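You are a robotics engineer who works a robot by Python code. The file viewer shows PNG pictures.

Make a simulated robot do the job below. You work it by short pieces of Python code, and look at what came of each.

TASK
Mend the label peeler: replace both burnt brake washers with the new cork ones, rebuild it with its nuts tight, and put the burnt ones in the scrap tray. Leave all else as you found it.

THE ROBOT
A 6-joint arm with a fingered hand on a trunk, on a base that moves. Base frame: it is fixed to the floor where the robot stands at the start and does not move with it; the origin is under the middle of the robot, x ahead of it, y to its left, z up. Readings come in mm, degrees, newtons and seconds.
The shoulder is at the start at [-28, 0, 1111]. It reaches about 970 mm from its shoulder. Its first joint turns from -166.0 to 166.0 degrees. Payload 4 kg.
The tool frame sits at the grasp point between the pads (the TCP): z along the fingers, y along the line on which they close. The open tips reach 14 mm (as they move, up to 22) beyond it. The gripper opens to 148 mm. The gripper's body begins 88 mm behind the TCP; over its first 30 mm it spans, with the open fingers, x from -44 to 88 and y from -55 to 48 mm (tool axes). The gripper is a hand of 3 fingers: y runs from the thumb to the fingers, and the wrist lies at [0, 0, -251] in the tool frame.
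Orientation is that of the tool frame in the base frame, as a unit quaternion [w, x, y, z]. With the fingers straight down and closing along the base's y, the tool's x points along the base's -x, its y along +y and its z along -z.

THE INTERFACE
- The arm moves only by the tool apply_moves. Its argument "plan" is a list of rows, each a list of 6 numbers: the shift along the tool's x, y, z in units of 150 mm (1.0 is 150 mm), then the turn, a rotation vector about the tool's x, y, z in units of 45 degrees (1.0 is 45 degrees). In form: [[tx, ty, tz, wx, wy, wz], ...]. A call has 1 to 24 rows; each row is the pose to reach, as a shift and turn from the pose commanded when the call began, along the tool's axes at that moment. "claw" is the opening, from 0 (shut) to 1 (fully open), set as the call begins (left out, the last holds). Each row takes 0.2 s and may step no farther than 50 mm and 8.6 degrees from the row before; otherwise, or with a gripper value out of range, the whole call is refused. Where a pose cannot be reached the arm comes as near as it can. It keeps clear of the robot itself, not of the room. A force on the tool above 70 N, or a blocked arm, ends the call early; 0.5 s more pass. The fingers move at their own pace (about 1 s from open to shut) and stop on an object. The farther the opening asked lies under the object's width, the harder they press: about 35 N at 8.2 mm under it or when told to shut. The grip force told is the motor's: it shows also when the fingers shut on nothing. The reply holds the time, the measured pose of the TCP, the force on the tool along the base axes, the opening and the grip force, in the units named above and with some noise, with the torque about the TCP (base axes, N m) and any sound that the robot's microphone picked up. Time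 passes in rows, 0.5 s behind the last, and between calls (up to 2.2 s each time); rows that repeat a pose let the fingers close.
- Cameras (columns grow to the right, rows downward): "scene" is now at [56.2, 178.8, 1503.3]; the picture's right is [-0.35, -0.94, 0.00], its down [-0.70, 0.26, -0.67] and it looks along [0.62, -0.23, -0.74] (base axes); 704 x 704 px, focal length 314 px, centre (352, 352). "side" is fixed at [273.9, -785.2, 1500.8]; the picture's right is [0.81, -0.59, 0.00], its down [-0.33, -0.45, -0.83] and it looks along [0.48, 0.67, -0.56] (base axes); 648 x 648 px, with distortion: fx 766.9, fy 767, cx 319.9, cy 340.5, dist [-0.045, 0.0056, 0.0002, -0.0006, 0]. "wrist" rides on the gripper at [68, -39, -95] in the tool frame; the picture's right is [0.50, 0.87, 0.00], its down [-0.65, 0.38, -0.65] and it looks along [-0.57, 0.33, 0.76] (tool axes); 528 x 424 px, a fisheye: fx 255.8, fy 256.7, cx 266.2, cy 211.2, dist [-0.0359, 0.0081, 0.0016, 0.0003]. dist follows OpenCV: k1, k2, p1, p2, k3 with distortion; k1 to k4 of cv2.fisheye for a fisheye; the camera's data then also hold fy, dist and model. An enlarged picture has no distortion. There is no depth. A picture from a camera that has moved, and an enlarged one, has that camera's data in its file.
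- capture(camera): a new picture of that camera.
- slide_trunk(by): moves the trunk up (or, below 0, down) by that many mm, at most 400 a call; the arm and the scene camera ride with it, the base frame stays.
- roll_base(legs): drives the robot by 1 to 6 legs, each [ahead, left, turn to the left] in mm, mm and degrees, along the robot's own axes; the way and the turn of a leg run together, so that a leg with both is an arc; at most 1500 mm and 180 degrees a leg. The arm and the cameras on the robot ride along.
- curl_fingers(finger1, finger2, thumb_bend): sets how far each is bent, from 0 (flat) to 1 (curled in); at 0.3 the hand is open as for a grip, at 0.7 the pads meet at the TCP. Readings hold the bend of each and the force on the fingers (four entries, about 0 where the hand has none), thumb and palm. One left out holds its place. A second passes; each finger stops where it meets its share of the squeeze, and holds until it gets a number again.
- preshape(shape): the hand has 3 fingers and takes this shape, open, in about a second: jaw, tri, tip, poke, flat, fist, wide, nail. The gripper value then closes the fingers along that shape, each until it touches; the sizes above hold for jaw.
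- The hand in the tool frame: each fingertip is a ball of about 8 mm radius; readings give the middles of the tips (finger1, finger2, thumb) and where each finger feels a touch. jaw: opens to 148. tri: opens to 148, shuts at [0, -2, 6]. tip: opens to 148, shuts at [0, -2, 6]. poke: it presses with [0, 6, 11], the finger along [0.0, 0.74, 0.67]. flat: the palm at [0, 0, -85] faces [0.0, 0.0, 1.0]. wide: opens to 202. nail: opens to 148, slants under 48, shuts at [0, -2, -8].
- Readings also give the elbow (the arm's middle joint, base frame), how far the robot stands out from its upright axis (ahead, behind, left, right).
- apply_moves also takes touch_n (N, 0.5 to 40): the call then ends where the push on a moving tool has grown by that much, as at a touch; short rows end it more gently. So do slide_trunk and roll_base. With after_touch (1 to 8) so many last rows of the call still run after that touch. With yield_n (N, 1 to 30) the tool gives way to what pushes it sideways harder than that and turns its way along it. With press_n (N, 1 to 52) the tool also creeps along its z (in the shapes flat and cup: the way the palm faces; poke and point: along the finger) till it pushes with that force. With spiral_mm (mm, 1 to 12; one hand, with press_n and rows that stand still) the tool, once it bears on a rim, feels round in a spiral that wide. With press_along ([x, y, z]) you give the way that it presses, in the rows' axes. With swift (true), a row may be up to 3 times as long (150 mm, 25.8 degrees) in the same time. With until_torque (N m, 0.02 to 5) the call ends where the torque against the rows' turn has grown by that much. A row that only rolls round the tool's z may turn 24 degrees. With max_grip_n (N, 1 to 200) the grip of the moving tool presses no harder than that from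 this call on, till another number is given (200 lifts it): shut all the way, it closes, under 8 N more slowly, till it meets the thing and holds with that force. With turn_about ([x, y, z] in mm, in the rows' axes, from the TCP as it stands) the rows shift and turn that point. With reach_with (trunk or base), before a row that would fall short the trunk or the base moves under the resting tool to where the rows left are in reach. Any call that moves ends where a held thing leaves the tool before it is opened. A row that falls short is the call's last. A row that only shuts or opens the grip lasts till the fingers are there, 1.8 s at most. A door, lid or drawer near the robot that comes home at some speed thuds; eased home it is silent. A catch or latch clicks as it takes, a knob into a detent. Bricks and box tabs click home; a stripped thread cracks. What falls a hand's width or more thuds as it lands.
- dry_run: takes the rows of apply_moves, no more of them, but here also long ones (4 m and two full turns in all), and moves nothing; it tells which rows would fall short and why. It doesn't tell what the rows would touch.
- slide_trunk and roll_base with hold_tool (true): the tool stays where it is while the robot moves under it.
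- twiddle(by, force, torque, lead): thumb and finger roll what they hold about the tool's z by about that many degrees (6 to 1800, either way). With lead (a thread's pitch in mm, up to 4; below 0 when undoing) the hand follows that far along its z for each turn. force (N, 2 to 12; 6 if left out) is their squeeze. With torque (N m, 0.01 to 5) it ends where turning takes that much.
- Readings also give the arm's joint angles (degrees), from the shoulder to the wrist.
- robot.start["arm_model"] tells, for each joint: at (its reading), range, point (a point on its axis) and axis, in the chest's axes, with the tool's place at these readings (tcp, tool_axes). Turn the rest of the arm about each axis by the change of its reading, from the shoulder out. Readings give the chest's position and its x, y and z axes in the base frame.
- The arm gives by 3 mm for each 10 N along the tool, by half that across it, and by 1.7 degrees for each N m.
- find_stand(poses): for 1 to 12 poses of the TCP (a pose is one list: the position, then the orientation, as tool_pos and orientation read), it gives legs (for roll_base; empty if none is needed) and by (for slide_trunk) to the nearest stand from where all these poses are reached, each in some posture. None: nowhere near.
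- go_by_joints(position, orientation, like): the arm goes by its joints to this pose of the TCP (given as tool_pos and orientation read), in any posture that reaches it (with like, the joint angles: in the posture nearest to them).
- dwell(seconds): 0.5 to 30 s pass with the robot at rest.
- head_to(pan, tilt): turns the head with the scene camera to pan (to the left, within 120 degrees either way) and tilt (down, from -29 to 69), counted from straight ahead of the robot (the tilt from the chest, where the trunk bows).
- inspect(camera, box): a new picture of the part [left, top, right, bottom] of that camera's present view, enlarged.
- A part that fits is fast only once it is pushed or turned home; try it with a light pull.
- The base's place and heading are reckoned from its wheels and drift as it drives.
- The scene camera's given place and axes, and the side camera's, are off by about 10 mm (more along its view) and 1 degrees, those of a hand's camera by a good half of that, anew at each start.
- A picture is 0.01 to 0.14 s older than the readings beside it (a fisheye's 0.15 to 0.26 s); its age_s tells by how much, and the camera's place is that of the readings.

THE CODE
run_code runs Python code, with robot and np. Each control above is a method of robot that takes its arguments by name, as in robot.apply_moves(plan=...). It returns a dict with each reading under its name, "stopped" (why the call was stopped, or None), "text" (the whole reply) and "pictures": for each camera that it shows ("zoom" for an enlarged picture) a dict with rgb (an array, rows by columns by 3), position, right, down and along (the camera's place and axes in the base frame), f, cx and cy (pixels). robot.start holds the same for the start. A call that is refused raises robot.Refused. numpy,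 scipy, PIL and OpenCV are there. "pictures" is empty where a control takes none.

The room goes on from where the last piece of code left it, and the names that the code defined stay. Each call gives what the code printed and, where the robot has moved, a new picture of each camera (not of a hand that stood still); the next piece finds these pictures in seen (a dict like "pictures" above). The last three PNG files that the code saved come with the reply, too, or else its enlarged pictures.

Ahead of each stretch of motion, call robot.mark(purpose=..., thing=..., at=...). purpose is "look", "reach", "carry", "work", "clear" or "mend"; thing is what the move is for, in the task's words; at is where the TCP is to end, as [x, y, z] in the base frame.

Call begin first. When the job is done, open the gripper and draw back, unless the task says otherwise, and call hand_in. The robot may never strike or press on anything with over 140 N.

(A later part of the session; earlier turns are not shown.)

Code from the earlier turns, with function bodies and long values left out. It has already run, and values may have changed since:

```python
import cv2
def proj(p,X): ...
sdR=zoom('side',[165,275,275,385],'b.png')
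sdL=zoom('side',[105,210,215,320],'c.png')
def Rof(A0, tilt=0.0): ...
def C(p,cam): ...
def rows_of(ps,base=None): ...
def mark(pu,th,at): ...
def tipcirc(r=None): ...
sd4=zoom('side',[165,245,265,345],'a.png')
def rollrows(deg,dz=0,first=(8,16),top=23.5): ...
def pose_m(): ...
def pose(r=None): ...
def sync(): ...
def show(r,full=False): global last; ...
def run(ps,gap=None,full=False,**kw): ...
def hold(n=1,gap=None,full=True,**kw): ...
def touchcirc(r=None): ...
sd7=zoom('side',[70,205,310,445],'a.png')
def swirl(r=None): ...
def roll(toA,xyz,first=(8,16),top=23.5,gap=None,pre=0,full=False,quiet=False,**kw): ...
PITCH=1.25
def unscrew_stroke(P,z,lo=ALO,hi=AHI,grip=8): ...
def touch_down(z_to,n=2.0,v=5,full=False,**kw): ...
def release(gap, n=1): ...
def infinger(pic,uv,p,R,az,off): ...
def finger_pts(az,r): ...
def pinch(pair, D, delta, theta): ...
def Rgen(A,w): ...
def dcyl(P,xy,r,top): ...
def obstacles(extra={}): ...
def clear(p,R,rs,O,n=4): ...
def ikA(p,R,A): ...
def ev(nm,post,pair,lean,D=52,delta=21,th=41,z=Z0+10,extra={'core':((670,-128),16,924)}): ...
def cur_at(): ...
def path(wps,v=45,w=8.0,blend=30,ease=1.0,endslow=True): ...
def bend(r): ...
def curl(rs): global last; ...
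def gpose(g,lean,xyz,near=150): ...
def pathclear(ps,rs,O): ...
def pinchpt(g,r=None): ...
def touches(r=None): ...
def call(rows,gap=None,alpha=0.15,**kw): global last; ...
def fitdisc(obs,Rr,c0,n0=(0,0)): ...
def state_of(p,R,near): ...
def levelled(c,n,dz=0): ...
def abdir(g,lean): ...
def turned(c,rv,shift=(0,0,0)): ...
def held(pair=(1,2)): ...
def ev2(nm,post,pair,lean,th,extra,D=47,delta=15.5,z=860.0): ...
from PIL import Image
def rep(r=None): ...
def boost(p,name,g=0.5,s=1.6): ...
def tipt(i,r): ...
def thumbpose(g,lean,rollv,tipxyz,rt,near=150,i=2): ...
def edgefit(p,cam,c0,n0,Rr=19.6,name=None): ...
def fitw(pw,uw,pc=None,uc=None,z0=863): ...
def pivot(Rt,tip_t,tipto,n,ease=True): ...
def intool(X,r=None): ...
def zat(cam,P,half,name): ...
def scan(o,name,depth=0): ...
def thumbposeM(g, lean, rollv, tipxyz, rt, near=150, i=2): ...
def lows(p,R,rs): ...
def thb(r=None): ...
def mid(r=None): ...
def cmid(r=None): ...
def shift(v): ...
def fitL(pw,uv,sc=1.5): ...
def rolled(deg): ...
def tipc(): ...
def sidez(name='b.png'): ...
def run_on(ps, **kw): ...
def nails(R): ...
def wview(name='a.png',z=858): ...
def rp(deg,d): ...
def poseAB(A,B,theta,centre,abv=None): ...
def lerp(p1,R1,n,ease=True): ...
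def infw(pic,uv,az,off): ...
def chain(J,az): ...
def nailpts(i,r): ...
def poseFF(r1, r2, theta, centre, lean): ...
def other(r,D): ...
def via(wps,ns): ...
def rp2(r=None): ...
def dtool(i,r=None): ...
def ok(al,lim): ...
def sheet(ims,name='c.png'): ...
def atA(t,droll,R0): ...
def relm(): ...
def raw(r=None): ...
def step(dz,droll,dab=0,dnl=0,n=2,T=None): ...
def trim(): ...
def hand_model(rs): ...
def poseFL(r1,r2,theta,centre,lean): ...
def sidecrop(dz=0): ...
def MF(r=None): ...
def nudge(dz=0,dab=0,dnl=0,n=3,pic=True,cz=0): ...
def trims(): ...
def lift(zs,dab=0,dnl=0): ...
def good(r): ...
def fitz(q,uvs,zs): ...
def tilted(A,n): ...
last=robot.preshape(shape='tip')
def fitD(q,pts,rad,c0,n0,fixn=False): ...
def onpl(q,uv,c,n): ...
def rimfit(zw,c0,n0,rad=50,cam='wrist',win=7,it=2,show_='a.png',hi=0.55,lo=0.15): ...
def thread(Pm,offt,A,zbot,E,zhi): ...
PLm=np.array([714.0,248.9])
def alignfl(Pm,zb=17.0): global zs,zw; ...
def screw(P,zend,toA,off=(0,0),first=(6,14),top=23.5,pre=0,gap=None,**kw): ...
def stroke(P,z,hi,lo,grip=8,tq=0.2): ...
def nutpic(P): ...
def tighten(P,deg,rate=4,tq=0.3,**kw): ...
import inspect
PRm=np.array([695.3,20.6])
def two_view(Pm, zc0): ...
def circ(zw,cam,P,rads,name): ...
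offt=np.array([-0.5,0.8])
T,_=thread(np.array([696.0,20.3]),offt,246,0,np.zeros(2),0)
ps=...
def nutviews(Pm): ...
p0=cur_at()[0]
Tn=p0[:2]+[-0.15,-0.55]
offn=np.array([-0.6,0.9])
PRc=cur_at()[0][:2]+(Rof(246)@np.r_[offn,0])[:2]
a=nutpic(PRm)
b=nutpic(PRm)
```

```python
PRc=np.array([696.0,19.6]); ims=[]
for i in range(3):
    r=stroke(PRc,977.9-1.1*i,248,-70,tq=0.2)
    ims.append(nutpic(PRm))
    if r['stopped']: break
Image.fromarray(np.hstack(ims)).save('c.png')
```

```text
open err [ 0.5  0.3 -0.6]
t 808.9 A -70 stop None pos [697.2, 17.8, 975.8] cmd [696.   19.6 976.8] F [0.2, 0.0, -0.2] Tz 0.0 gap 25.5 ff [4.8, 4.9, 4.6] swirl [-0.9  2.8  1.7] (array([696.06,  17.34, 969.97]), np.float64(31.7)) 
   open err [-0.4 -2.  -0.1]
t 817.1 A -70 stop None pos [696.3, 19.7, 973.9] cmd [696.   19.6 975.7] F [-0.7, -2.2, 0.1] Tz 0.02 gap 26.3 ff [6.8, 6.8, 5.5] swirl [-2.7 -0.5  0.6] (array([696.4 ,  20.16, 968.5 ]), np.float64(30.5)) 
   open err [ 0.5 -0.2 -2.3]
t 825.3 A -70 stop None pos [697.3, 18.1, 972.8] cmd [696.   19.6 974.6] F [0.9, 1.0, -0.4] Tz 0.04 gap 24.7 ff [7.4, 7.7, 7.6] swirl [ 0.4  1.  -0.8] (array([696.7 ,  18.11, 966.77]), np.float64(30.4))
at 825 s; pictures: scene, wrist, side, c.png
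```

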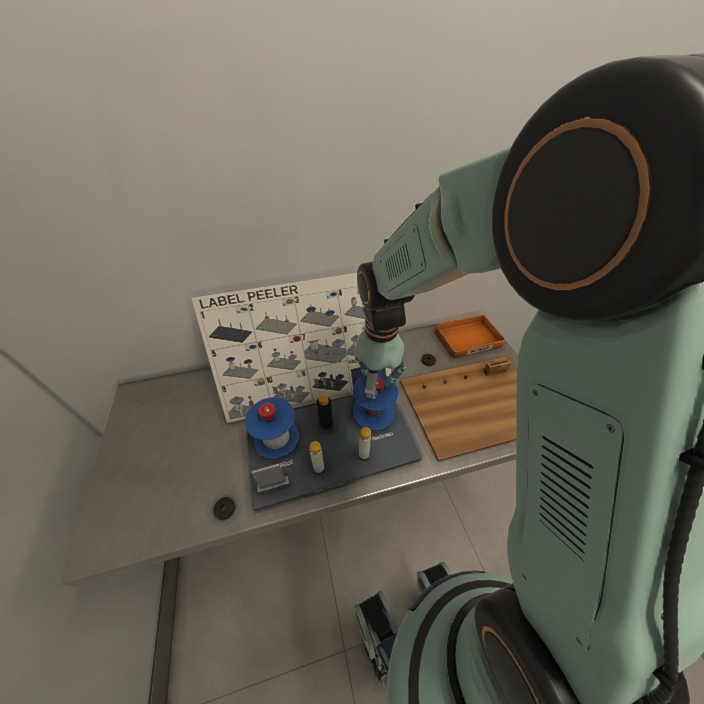

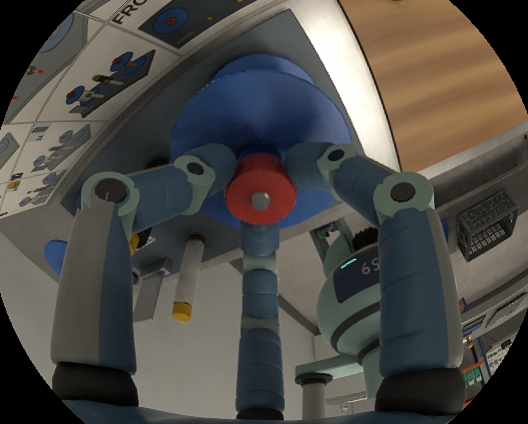

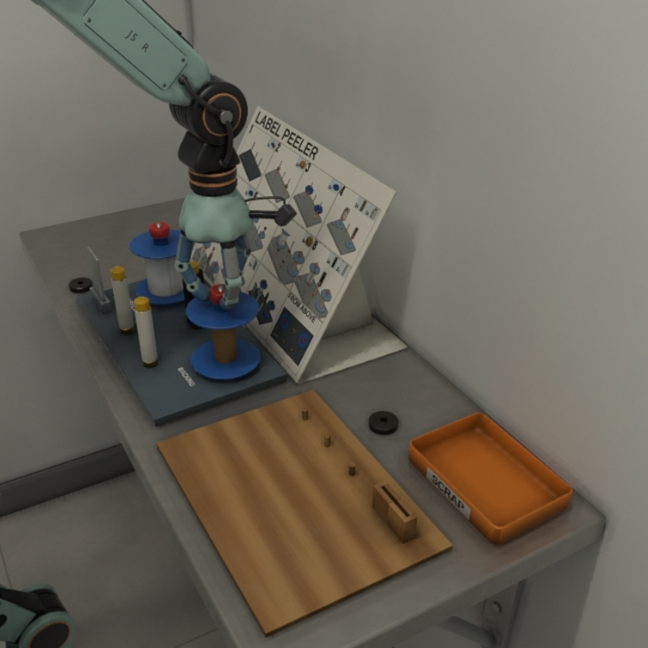

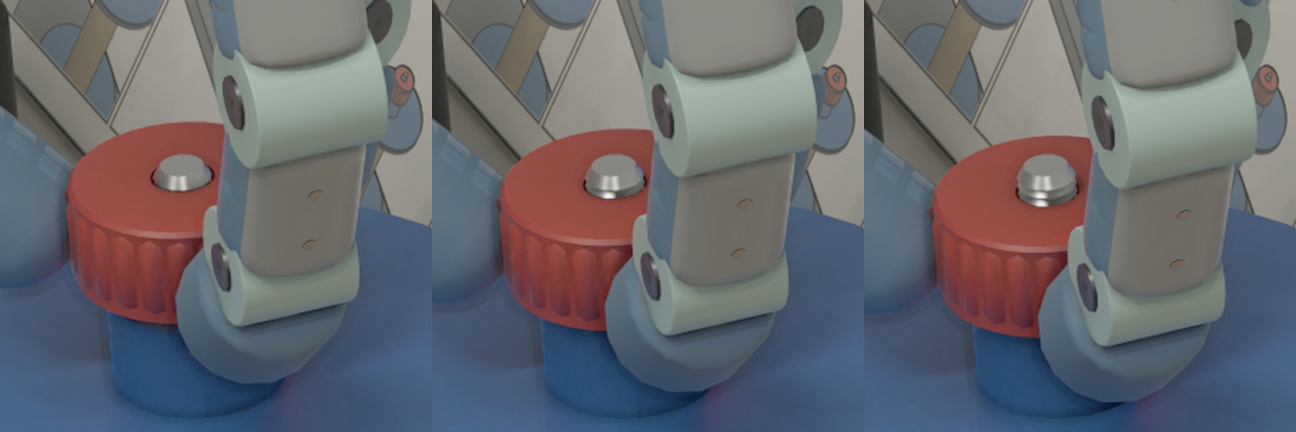

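```python
r=stroke(PRc,975.0,249,-62,tq=0.15)
Image.fromarray(nutpic(PRm)).save('c.png'); print(r['text'][:700])
```

```text
open err [ 0.3 -0.3 -0.8]
t 833.0 A -15 stop stopped in row 15: the torque grew by the amount asked; the commanded pose is now the measured one pos [696.7, 18.4, 973.1] cmd [696.7  18.4 973.1] F [1.9, -0.8, 0.1] Tz 0.08 gap 26.4 ff [5.0, 9.4, 7.6] swirl [ 0.  -0.1 -0.5] (array([694.89,  18.81, 967.07]), np.float64(29.7)) 
clock: 833.0
tool_pos: [696.7, 18.4, 973.1]
orientation: [0.003, 0.992, -0.128, -0.001]
contact_force: [1.9, -0.8, 0.1]
torque: [-0.02, 0.0, 0.08]
finger_gap: 26.4
finger_force: 8.3
shape: tip
bend: [0.64, 0.62, 0.63]
finger forces: [5.0, 9.4, 0.1, 0.1, 7.6, 0.0]
fingertips: [[16.6, 9.6, 4.7], [-19.0, 11.0, 6.9], [-0.2, -21.6, 6.0]]
touch: [[11.0, 7.5, 4.6], [-13.9, 8.7, 7.0], [0.2, -14.7, 6.5]]
joint angles: [2.2, 13.1, 0.0, 114.7, 0.0, 44.1, 102.3]
elbow: [431.6, 33.4, 1445.3]
joints allow a turn about the tool's z of: [70.0, -270.0]
trunk travel left (down, up): [-262.0, 55.0]
robot x, y, heading: [290.9, 37.5, -0.4]
stands out: [514.0, 286.0, 355.0, 260.0]
chest position: [228.2, 37.0, 1
at 833 s; pictures: scene, wrist, side, c.png
```

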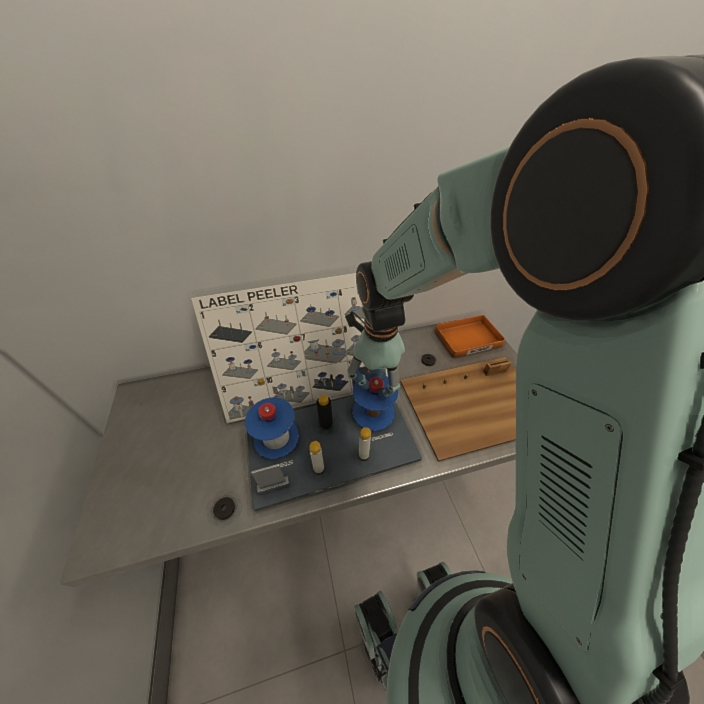

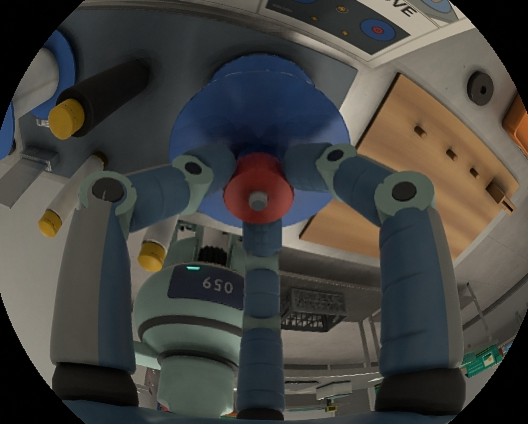

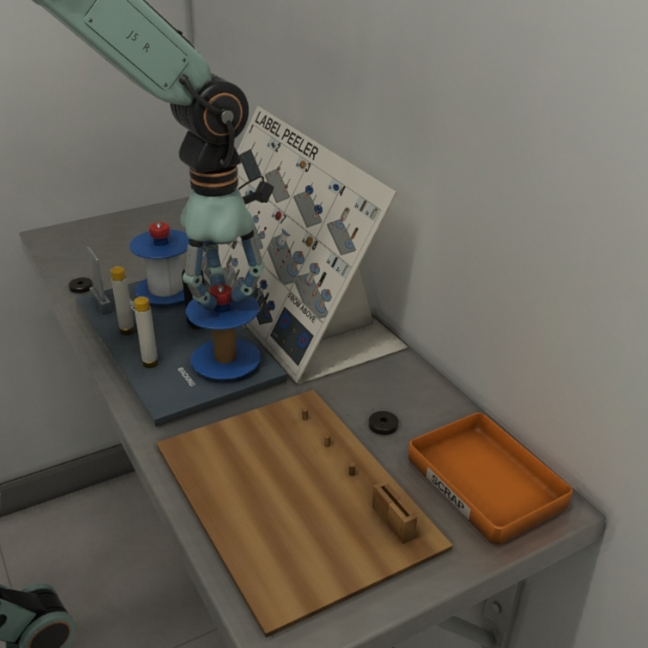

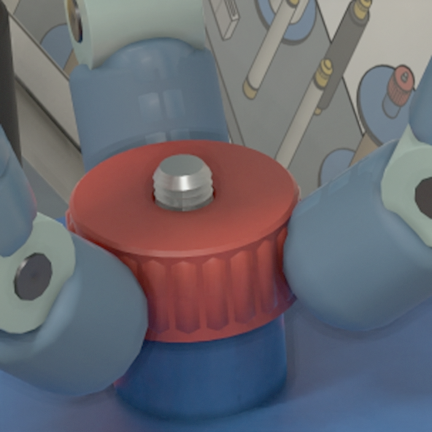

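```python
p0,A,_=cur_at(); Pn=p0[:2]+np.array([-1.3,0.3]); o_=(Rof(A).T@np.r_[Pn-p0[:2],0])[:2]
a=nutpic(PRm)
r=tighten(Pn-(Rof(A-26)@np.r_[o_,0])[:2]+[0.2,-0.1],26,rate=4,tq=0.36,max_grip_n=12.5,gap=0)
print(touchcirc())
b=nutpic(PRm); Image.fromarray(np.hstack([a,b])).save('c.png')
```

```text
t 835.9 A -40.7 j7 127.6 stop None pos [696.3, 19.5, 973.1] F [1.7, 0.0, 1.2] Tz 0.34 ff [9.9, 15.1, 11.6] swirl [-0.9 -7.  -0.5] []
(array([696.07,  20.98, 967.3 ]), np.float64(30.2))
at 836 s; pictures: scene, wrist, side, c.png
```

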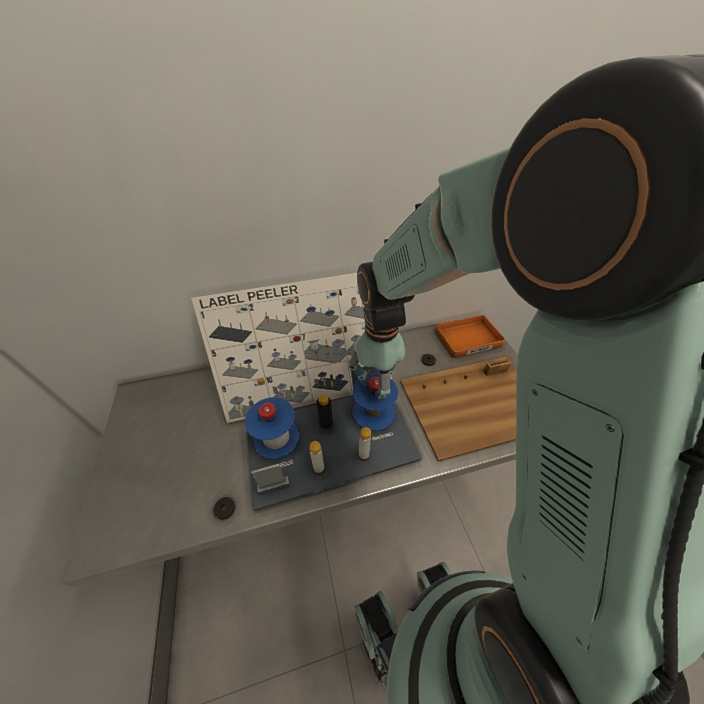

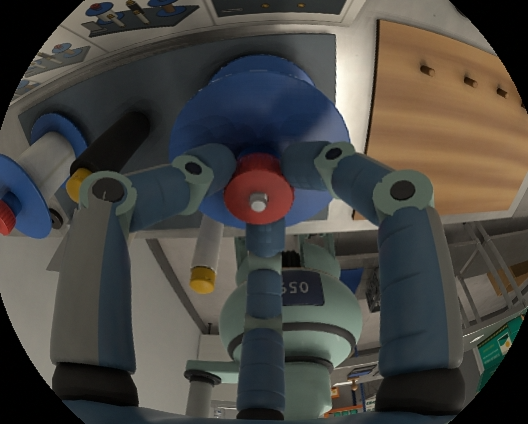

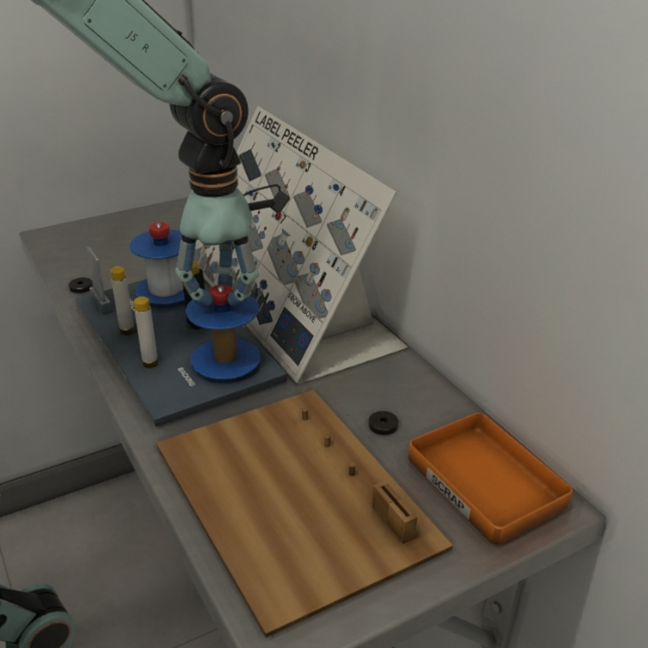

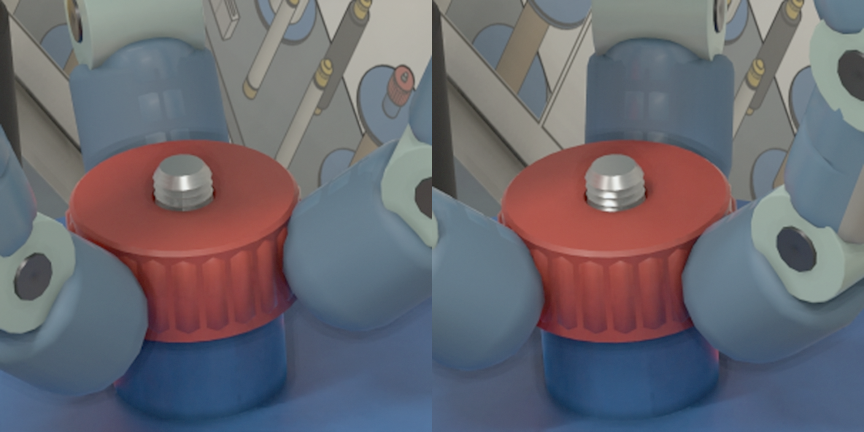

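```python
p0,A,_=cur_at()
a=nutpic(PRm)
r=tighten(p0[:2]+[0.0,0.3],22,rate=4,tq=0.2,max_grip_n=14.5,gap=0)
print(touchcirc())
b=nutpic(PRm); Image.fromarray(np.hstack([a,b])).save('c.png')
```

```text
t 837.5 A -62.7 j7 149.7 stop None pos [695.8, 17.6, 972.5] F [1.7, -4.5, 0.4] Tz 0.25 ff [11.7, 17.7, 13.9] swirl [-0.9 -7.  -2.3] []
(array([694.79,  19.59, 966.9 ]), np.float64(31.1))
at 837 s; pictures: scene, wrist, side, c.png
```

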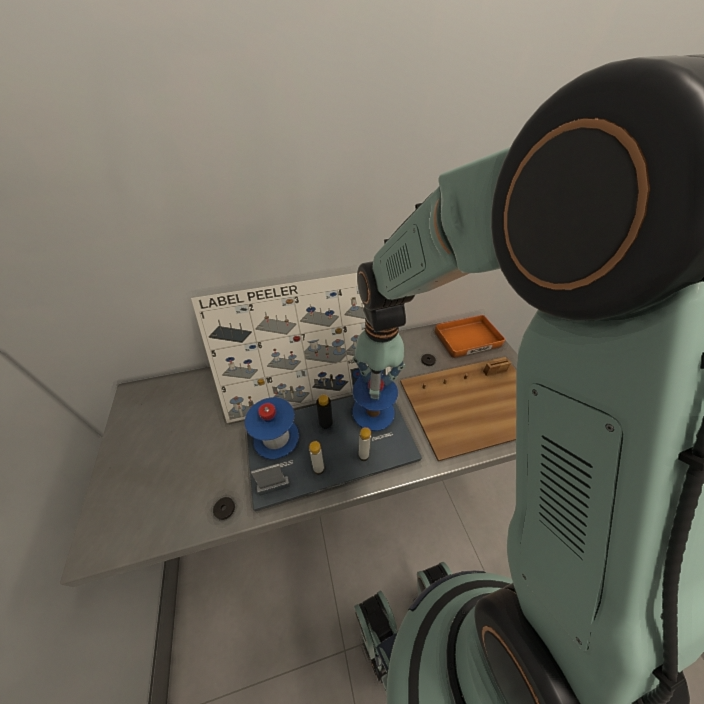

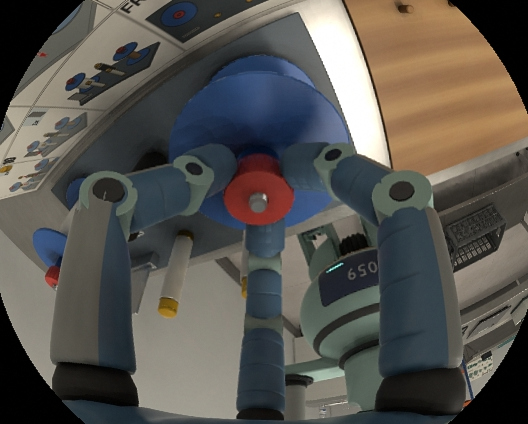

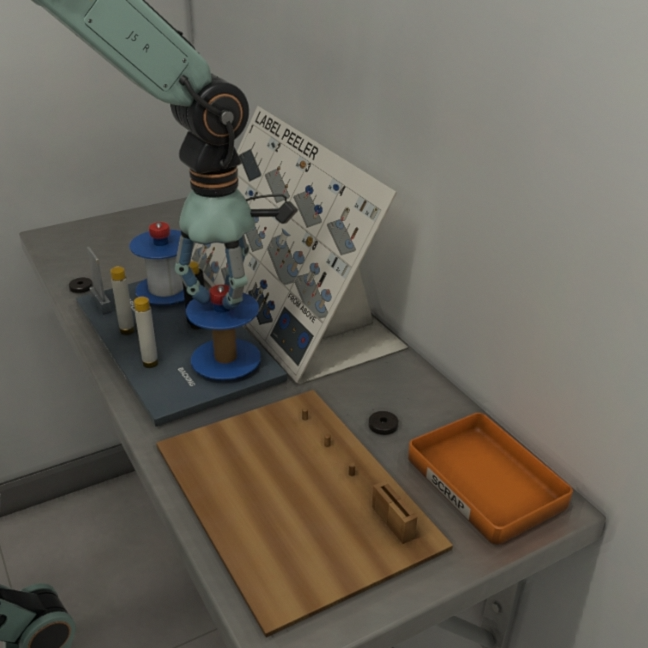

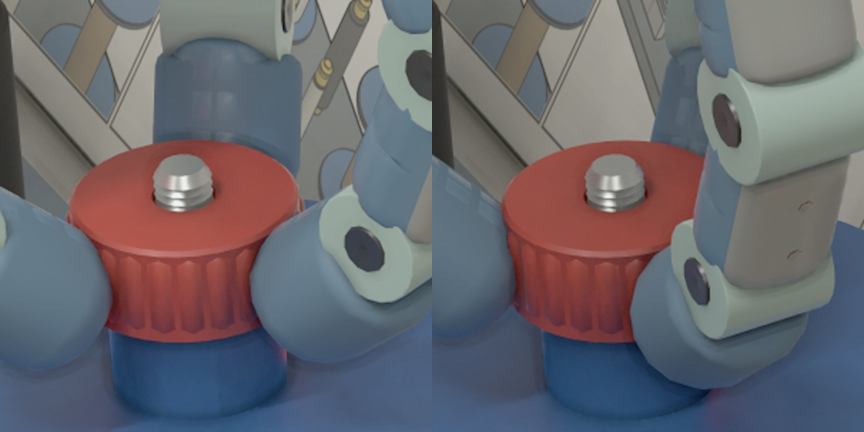

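```python
print(r['text']); print([k for k in r.keys()])
def crop(im): 
    g=im[230:345,70:300].astype(np.float32); g=(g-g.mean((0,1)))*2.2+g.mean((0,1)); return cv2.resize(np.clip(g,0,255).astype(np.uint8),None,fx=4,fy=4,interpolation=cv2.INTER_CUBIC)
Image.fromarray(np.vstack([crop(a),crop(b)])).save('c.png')
for i in range(3):
    c_=robot.capture(camera='wrist'); print(c_.get('torque'),c_.get('contact_force'))
```

```text
clock: 837.5
tool_pos: [695.8, 17.6, 972.5]
orientation: [0.002, 0.854, -0.52, -0.002]
contact_force: [1.7, -4.5, 0.4]
torque: [0.0, 0.0, 0.25]
finger_gap: 26.4
finger_force: 14.9
shape: tip
bend: [0.65, 0.63, 0.63]
finger forces: [11.7, 17.7, 0.1, 0.0, 13.9, 0.0]
fingertips: [[16.7, 9.3, 5.0], [-16.7, 12.6, 5.8], [-0.8, -19.8, 4.6]]
touch: [[11.7, 6.9, 4.1], [-14.8, 9.1, 6.0], [-0.4, -15.5, 6.7]]
joint angles: [2.4, 13.0, 0.0, 114.8, 0.4, 44.1, 149.7]
elbow: [431.5, 32.6, 1448.3]
joints allow a turn about the tool's z of: [20.0, -320.0]
trunk travel left (down, up): [-262.0, 55.0]
robot x, y, heading: [290.9, 37.5, -0.4]
stands out: [504.0, 286.0, 355.0, 260.0]
chest position: [229.1, 35.5, 1115.1]
chest axes: [[0.9895, -0.0042, -0.1447], [0.0043, 1.0, 0.0005], [0.1447, -0.0011, 0.9895]]
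head pan, tilt: [-20.6, 48.1]
['stopped', 'text', 'clock', 'tool_pos', 'orientation', 'contact_force', 'torque', 'finger_gap', 'finger_force', 'shape', 'bend', 'finger forces', 'fingertips', 'touch', 'joint angles', 'elbow', "joints allow a turn about the tool's z of", 'trunk travel left (down, up)', 'robot x, y, heading', 'stands out', 'chest position', 'chest axes', 'head pan, tilt', 'pictures']
None None
None None
None None
at 837 s; pictures: c.png
```

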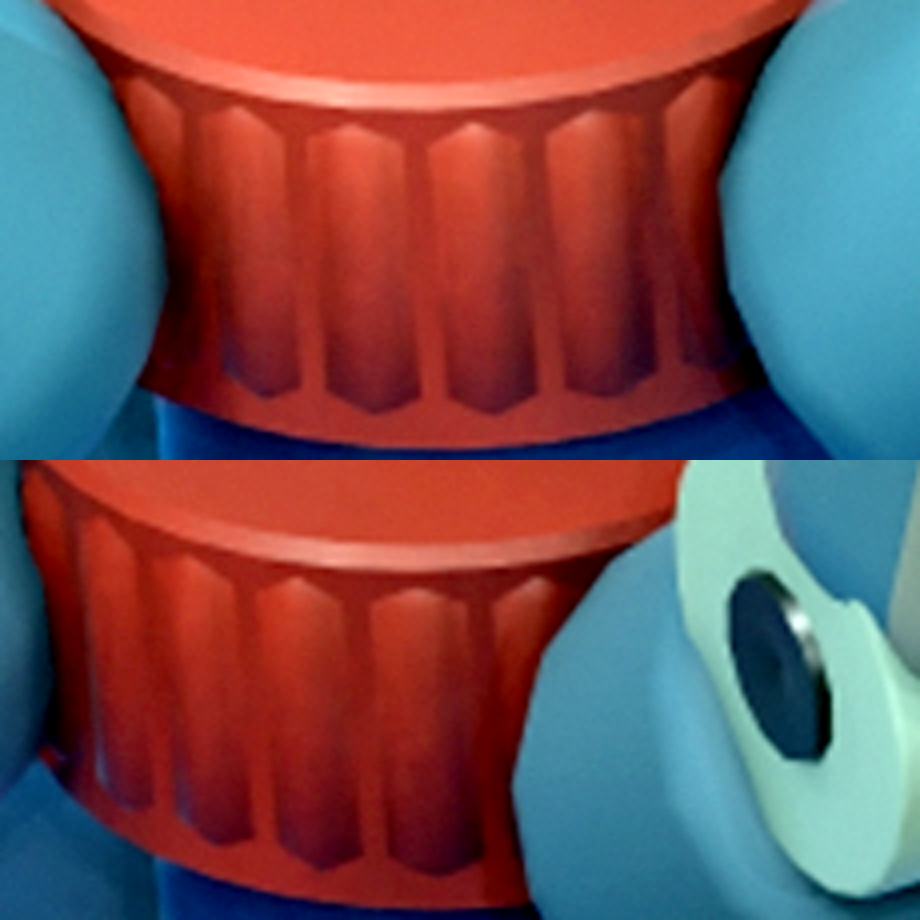

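```python
p0,A,_=cur_at()
a=nutpic(PRm)
r=tighten(p0[:2]+[0.1,-0.5],11,rate=3,tq=0.3,max_grip_n=14.5,gap=0)
print(touchcirc(), [l for l in r['text'].split('\n') if not any(l.startswith(k) for k in last.keys())])
b=nutpic(PRm); Image.fromarray(np.vstack([crop(a),crop(b)])).save('c.png')
```

```text
t 838.5 A -73.7 j7 160.6 stop None pos [695.6, 17.2, 972.5] F [1.5, -3.0, 0.6] Tz 0.32 ff [11.3, 17.5, 13.3] swirl [-1.4 -4.7 -2.3] []
(array([694.52,  18.96, 966.71]), np.float64(29.6)) []
at 838 s; pictures: scene, wrist, side, c.png
```

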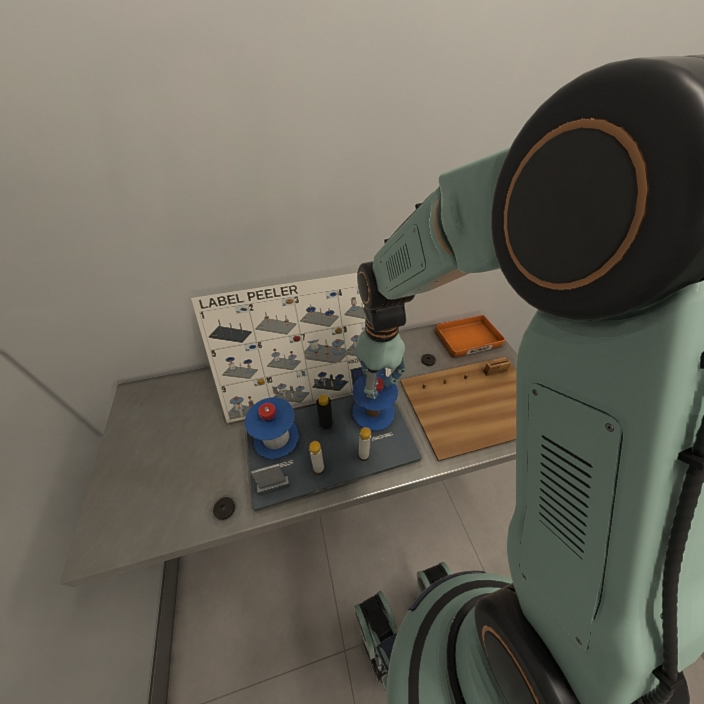

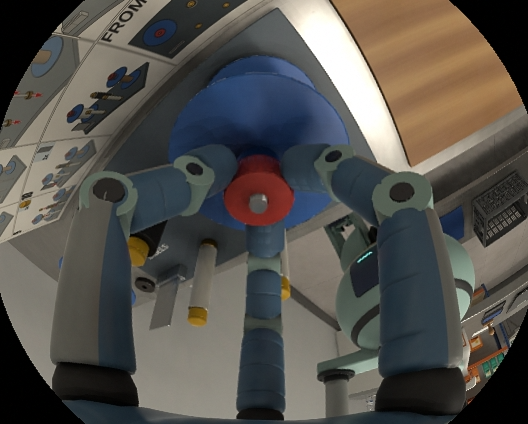

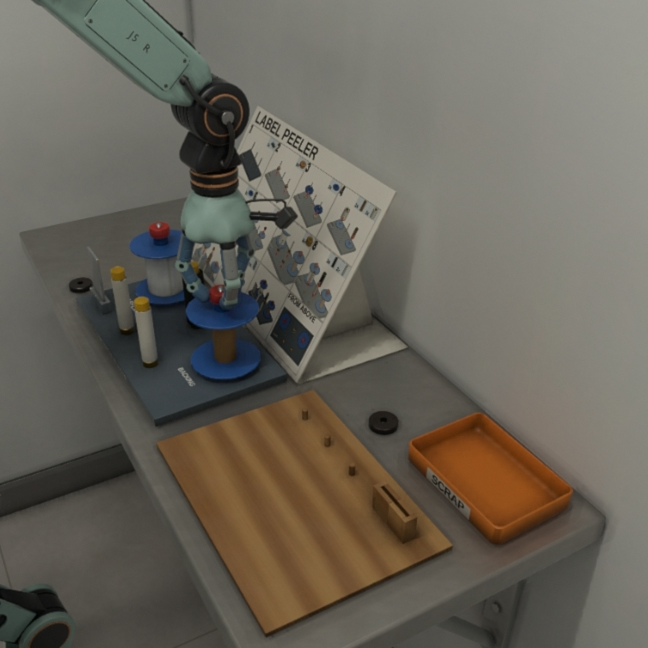

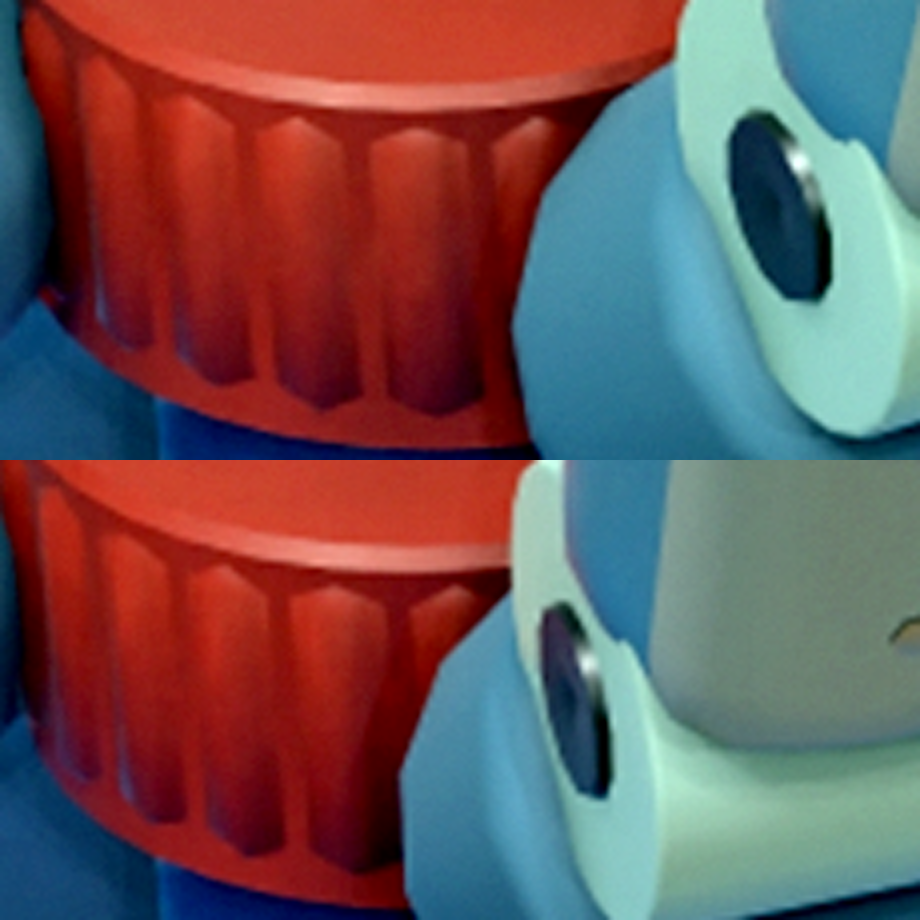

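```python
P_=np.array([695.6,19.3])
r=roll(-5,[*P_,973.5],first=(3,12),gap=44,quiet=True,alpha=0); show(r)
if r['stopped'] and 'held thing' in r['stopped']:
    r=roll(-5,[*P_,973.5],first=(8,16),quiet=True,alpha=0); show(r)
r=hold(2,gap=0,max_grip_n=13,alpha=0); print(touchcirc(),swirl())
a=nutpic(PRm)
```

```text
t 840.3 stop None pos [695.6, 21.1, 972.9] cmd [695.6  19.3 973.5] F [1.0, 0.6, -0.5] T [0.0, 0.0, -0.01] gap 45.2 ff [0.0, 0.0, 0.0, 0.1] j7 93.2
t 841.9 stop None pos [695.7, 21.5, 972.5] cmd [695.6  19.3 973.5] F [1.5, 2.0, -0.1] T [0.05, 0.01, 0.06] gap 26.3 ff [10.9, 10.4, 12.5, 0.0] j7 93.3
  bend [0.63, 0.64, 0.63] tips [[18.7, 10.6, 4.8], [-18.1, 10.5, 4.6], [-0.1, -19.6, 5.9]] touch [[14.8, 7.6, 4.5], [-13.3, 6.9, 4.6], [0.4, -14.6, 6.6]] q [2.0, 12.7, 0.0, 115.1, -0.1, 43.9, 93.3]
(array([696.52,  20.54, 967.27]), np.float64(30.9)) (array([-0.5, -0.1, -0.3]), array([21.5, 20.9, 19.6]))
at 842 s; pictures: scene, wrist, side, c.png
```

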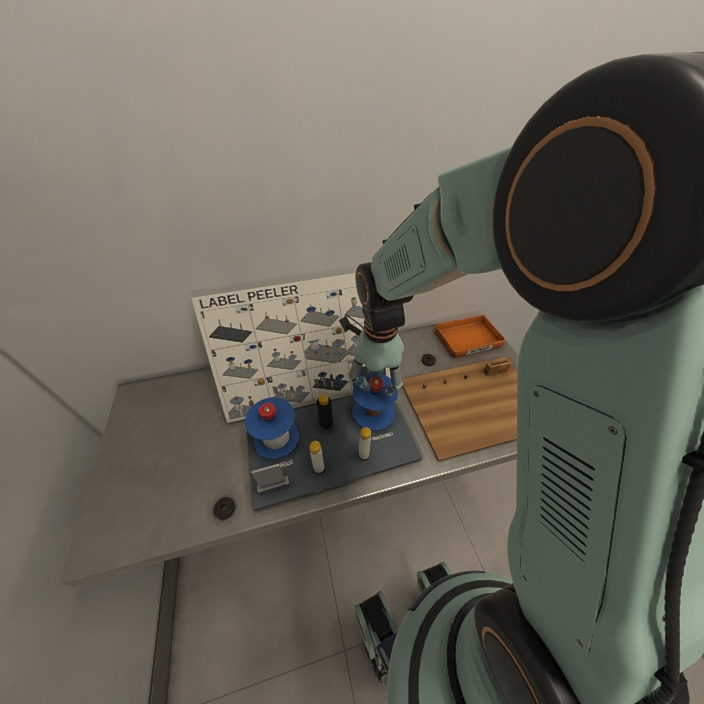

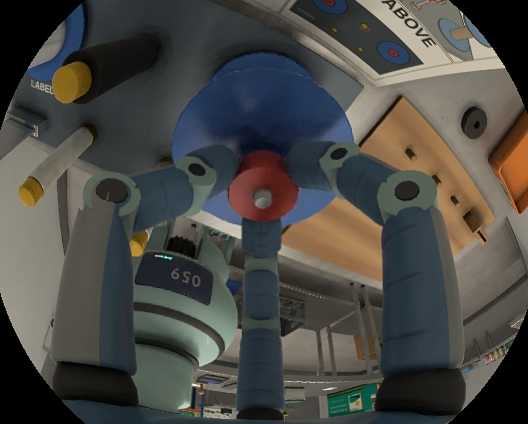

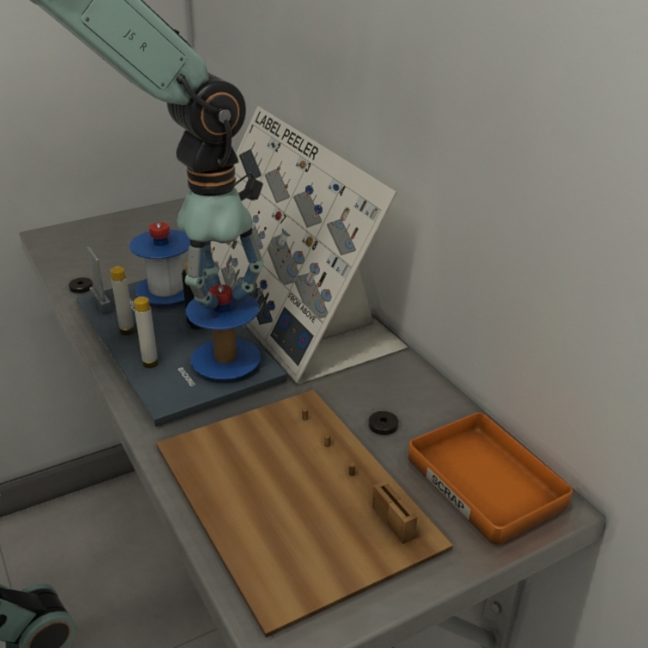

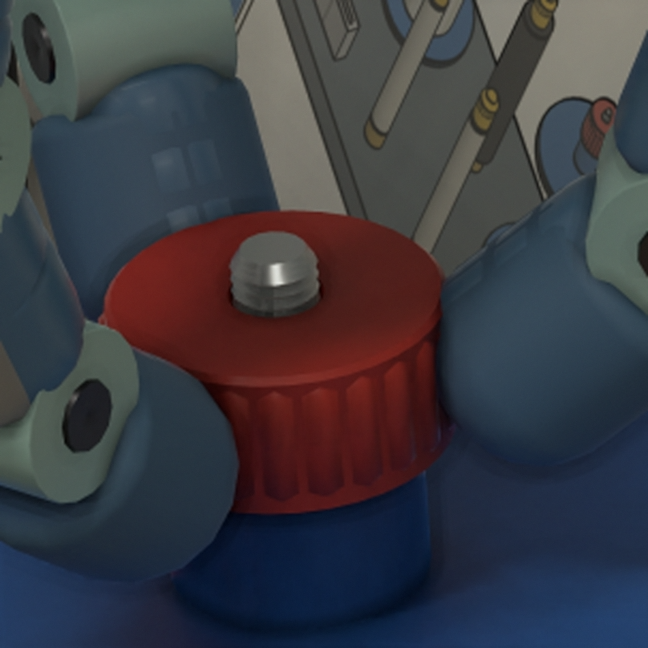

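```python
def crop(im): 
    g=im[230:345,70:300].astype(np.float32); g=(g-g.mean((0,1)))*2.2+g.mean((0,1)); return cv2.resize(np.clip(g,0,255).astype(np.uint8),None,fx=4,fy=4,interpolation=cv2.INTER_CUBIC)
p0,A,_=cur_at()
r=tighten(p0[:2]+[0.3,0.3],22,rate=3.7,tq=0.45,max_grip_n=14.5,gap=0)
print(touchcirc(), [l for l in r['text'].split('\n') if not any(l.startswith(k) for k in last.keys())])
b=nutpic(PRm); Image.fromarray(np.vstack([crop(a),crop(b)])).save('c.png')
```

```text
t 843.8 A -27.0 j7 114.3 stop None pos [694.9, 21.0, 973.2] F [-0.3, 2.9, -0.1] Tz 0.28 ff [14.3, 11.1, 14.0] swirl [-8.3 -5.8 -0.3] []
(array([694.91,  19.76, 967.87]), np.float64(30.6)) []
at 844 s; pictures: scene, wrist, side, c.png
```

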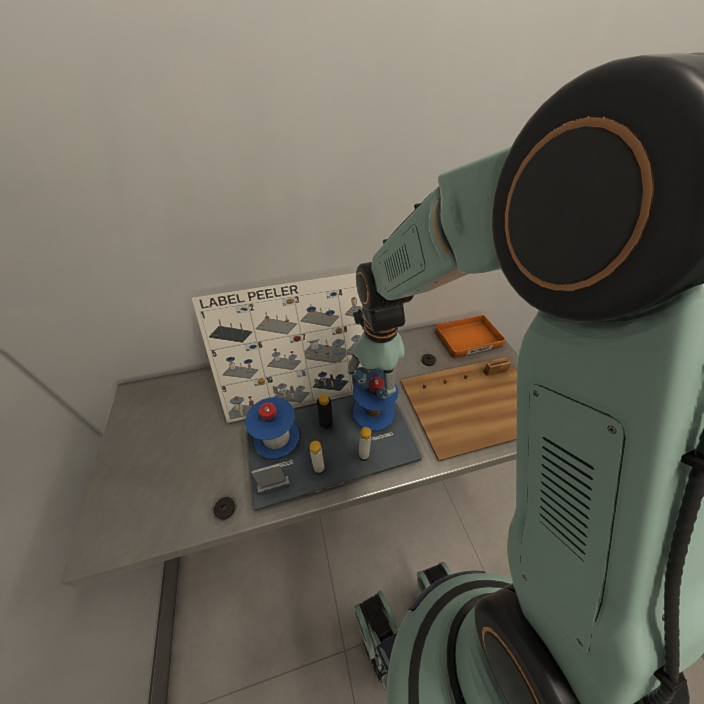

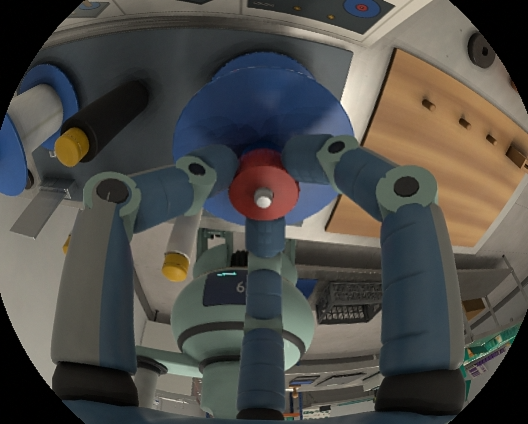

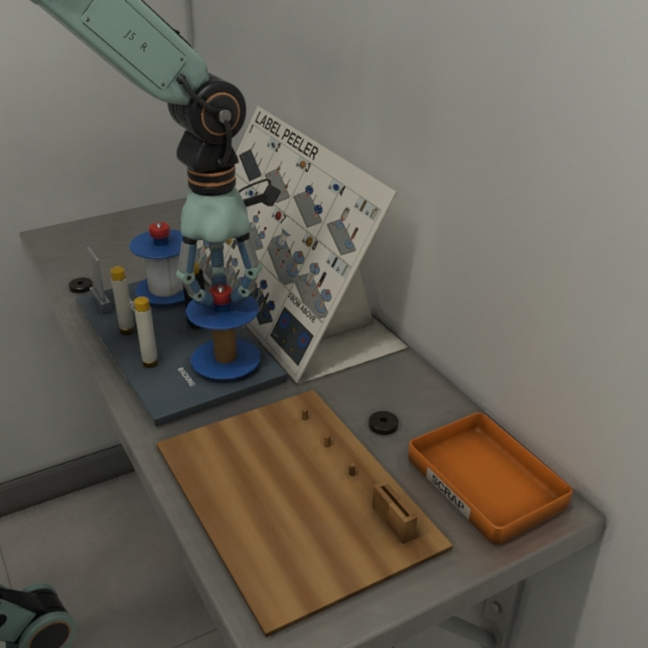

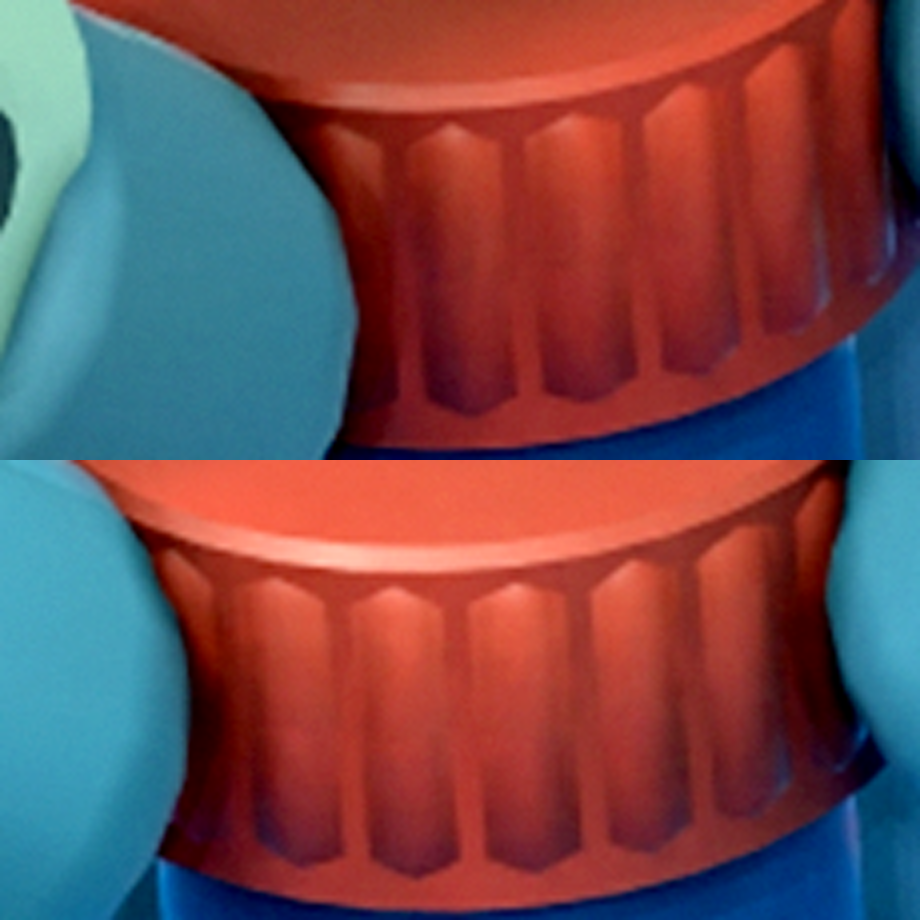

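```python
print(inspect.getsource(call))
import glob,os
print([(f,int(os.path.getmtime(f))%100000) for f in sorted(glob.glob('*.png'),key=os.path.getmtime)])
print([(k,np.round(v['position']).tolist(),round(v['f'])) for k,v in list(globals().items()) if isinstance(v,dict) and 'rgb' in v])
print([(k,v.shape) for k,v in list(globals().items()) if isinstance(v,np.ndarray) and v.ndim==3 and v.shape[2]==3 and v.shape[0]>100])
```

```text
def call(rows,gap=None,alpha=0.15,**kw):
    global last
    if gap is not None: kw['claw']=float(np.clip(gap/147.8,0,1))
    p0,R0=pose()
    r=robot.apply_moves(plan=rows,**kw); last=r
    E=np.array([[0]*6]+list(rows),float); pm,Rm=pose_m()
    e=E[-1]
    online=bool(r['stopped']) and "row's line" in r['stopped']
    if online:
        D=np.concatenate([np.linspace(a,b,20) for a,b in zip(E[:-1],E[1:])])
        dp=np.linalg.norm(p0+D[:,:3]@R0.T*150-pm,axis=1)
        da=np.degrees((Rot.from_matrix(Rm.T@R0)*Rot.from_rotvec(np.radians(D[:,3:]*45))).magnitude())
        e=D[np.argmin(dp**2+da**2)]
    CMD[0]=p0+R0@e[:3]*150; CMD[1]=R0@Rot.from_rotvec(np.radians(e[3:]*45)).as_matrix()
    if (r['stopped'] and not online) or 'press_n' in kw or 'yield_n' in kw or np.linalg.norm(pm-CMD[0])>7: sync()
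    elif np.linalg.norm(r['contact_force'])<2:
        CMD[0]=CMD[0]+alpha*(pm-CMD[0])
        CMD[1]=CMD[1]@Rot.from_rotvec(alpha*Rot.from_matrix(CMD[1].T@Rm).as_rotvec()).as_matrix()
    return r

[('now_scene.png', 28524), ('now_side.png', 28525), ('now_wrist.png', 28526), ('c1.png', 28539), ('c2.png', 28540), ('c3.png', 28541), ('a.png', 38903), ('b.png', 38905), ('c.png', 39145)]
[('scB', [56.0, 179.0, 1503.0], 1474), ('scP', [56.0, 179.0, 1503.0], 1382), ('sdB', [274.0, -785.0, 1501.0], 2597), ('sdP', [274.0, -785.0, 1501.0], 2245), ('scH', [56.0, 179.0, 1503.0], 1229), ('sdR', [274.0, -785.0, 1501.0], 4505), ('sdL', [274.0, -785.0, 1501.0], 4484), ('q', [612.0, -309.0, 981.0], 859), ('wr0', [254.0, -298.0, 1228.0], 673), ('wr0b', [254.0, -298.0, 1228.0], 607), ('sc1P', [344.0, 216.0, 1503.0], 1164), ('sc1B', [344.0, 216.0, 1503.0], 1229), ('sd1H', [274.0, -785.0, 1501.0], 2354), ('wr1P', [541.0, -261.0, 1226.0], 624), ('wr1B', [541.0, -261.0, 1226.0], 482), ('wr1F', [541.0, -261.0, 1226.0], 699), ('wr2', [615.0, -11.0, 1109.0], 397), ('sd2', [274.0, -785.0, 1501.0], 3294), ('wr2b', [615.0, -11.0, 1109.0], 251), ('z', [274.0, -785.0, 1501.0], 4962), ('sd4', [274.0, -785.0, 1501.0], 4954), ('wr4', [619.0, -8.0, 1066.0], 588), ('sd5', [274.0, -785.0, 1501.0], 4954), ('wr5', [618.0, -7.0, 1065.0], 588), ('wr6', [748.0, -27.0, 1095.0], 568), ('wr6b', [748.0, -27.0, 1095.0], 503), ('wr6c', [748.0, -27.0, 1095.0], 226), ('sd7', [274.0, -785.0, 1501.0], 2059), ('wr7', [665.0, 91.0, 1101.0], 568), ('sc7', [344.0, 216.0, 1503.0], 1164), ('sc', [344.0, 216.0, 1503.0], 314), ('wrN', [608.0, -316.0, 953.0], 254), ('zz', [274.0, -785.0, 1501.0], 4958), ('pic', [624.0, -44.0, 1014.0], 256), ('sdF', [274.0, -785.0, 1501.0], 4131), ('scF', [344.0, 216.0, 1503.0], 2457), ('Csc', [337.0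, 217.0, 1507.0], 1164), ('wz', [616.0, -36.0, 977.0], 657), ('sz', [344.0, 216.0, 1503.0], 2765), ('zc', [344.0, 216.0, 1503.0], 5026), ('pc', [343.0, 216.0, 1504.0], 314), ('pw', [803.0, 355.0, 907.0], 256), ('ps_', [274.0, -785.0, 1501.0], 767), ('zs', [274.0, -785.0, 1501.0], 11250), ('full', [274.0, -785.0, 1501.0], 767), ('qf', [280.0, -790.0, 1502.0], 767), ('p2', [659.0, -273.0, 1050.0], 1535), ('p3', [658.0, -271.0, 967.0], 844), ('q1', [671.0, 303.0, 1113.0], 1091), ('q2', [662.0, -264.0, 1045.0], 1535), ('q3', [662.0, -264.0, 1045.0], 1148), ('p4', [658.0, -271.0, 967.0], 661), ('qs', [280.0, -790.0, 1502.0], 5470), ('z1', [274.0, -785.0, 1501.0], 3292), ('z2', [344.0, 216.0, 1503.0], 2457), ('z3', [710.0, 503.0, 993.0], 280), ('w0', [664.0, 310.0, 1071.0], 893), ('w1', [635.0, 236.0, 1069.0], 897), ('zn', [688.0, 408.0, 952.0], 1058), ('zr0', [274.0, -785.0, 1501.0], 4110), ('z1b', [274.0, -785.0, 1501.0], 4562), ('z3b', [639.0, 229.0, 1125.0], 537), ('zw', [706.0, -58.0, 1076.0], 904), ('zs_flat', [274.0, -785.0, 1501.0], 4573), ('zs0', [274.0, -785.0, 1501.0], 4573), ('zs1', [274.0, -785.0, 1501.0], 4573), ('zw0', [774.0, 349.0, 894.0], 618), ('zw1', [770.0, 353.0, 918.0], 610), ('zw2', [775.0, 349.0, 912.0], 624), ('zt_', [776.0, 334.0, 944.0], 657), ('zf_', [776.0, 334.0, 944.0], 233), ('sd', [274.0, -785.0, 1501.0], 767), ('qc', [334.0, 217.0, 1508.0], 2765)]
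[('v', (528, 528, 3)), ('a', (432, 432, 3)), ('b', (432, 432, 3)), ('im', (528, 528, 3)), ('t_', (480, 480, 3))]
at 844 s; pictures: none, as the robot has not moved
```

```python
def patch(pic,P,half=22,n=440):
    # rectified patch (mm) in the plane facing the camera through P
    q=C(pic,'side'); P=np.array(P,float); rt=np.array(q['right']); dn=np.array(q['down'])
    g=np.linspace(-half,half,n); X,Y=np.meshgrid(g,g); W=P+X[...,None]*rt+Y[...,None]*dn
    U=np.array(proj(q,W.reshape(-1,3))).reshape(n,n,2).astype(np.float32)
    im=cv2.remap(pic['rgb'],U[...,0],U[...,1],cv2.INTER_CUBIC)
    return (255*(im/255.)**0.65).astype(np.uint8)
nR=zat('side',[*PRm,970],22,'c.png'); nL=zat('side',[*PLm,970],18,'c.png')
rowR=[patch(p_,[*PRm,969],26) for p_ in (sdR,sd4,nR)]
rowL=[patch(p_,[*PLm,969],26) for p_ in (sdL,sd7,nL)]
Image.fromarray(np.vstack([np.hstack(rowR),np.hstack(rowL)])).save('c.png')
```

```text
at 844 s; pictures: c.png
```

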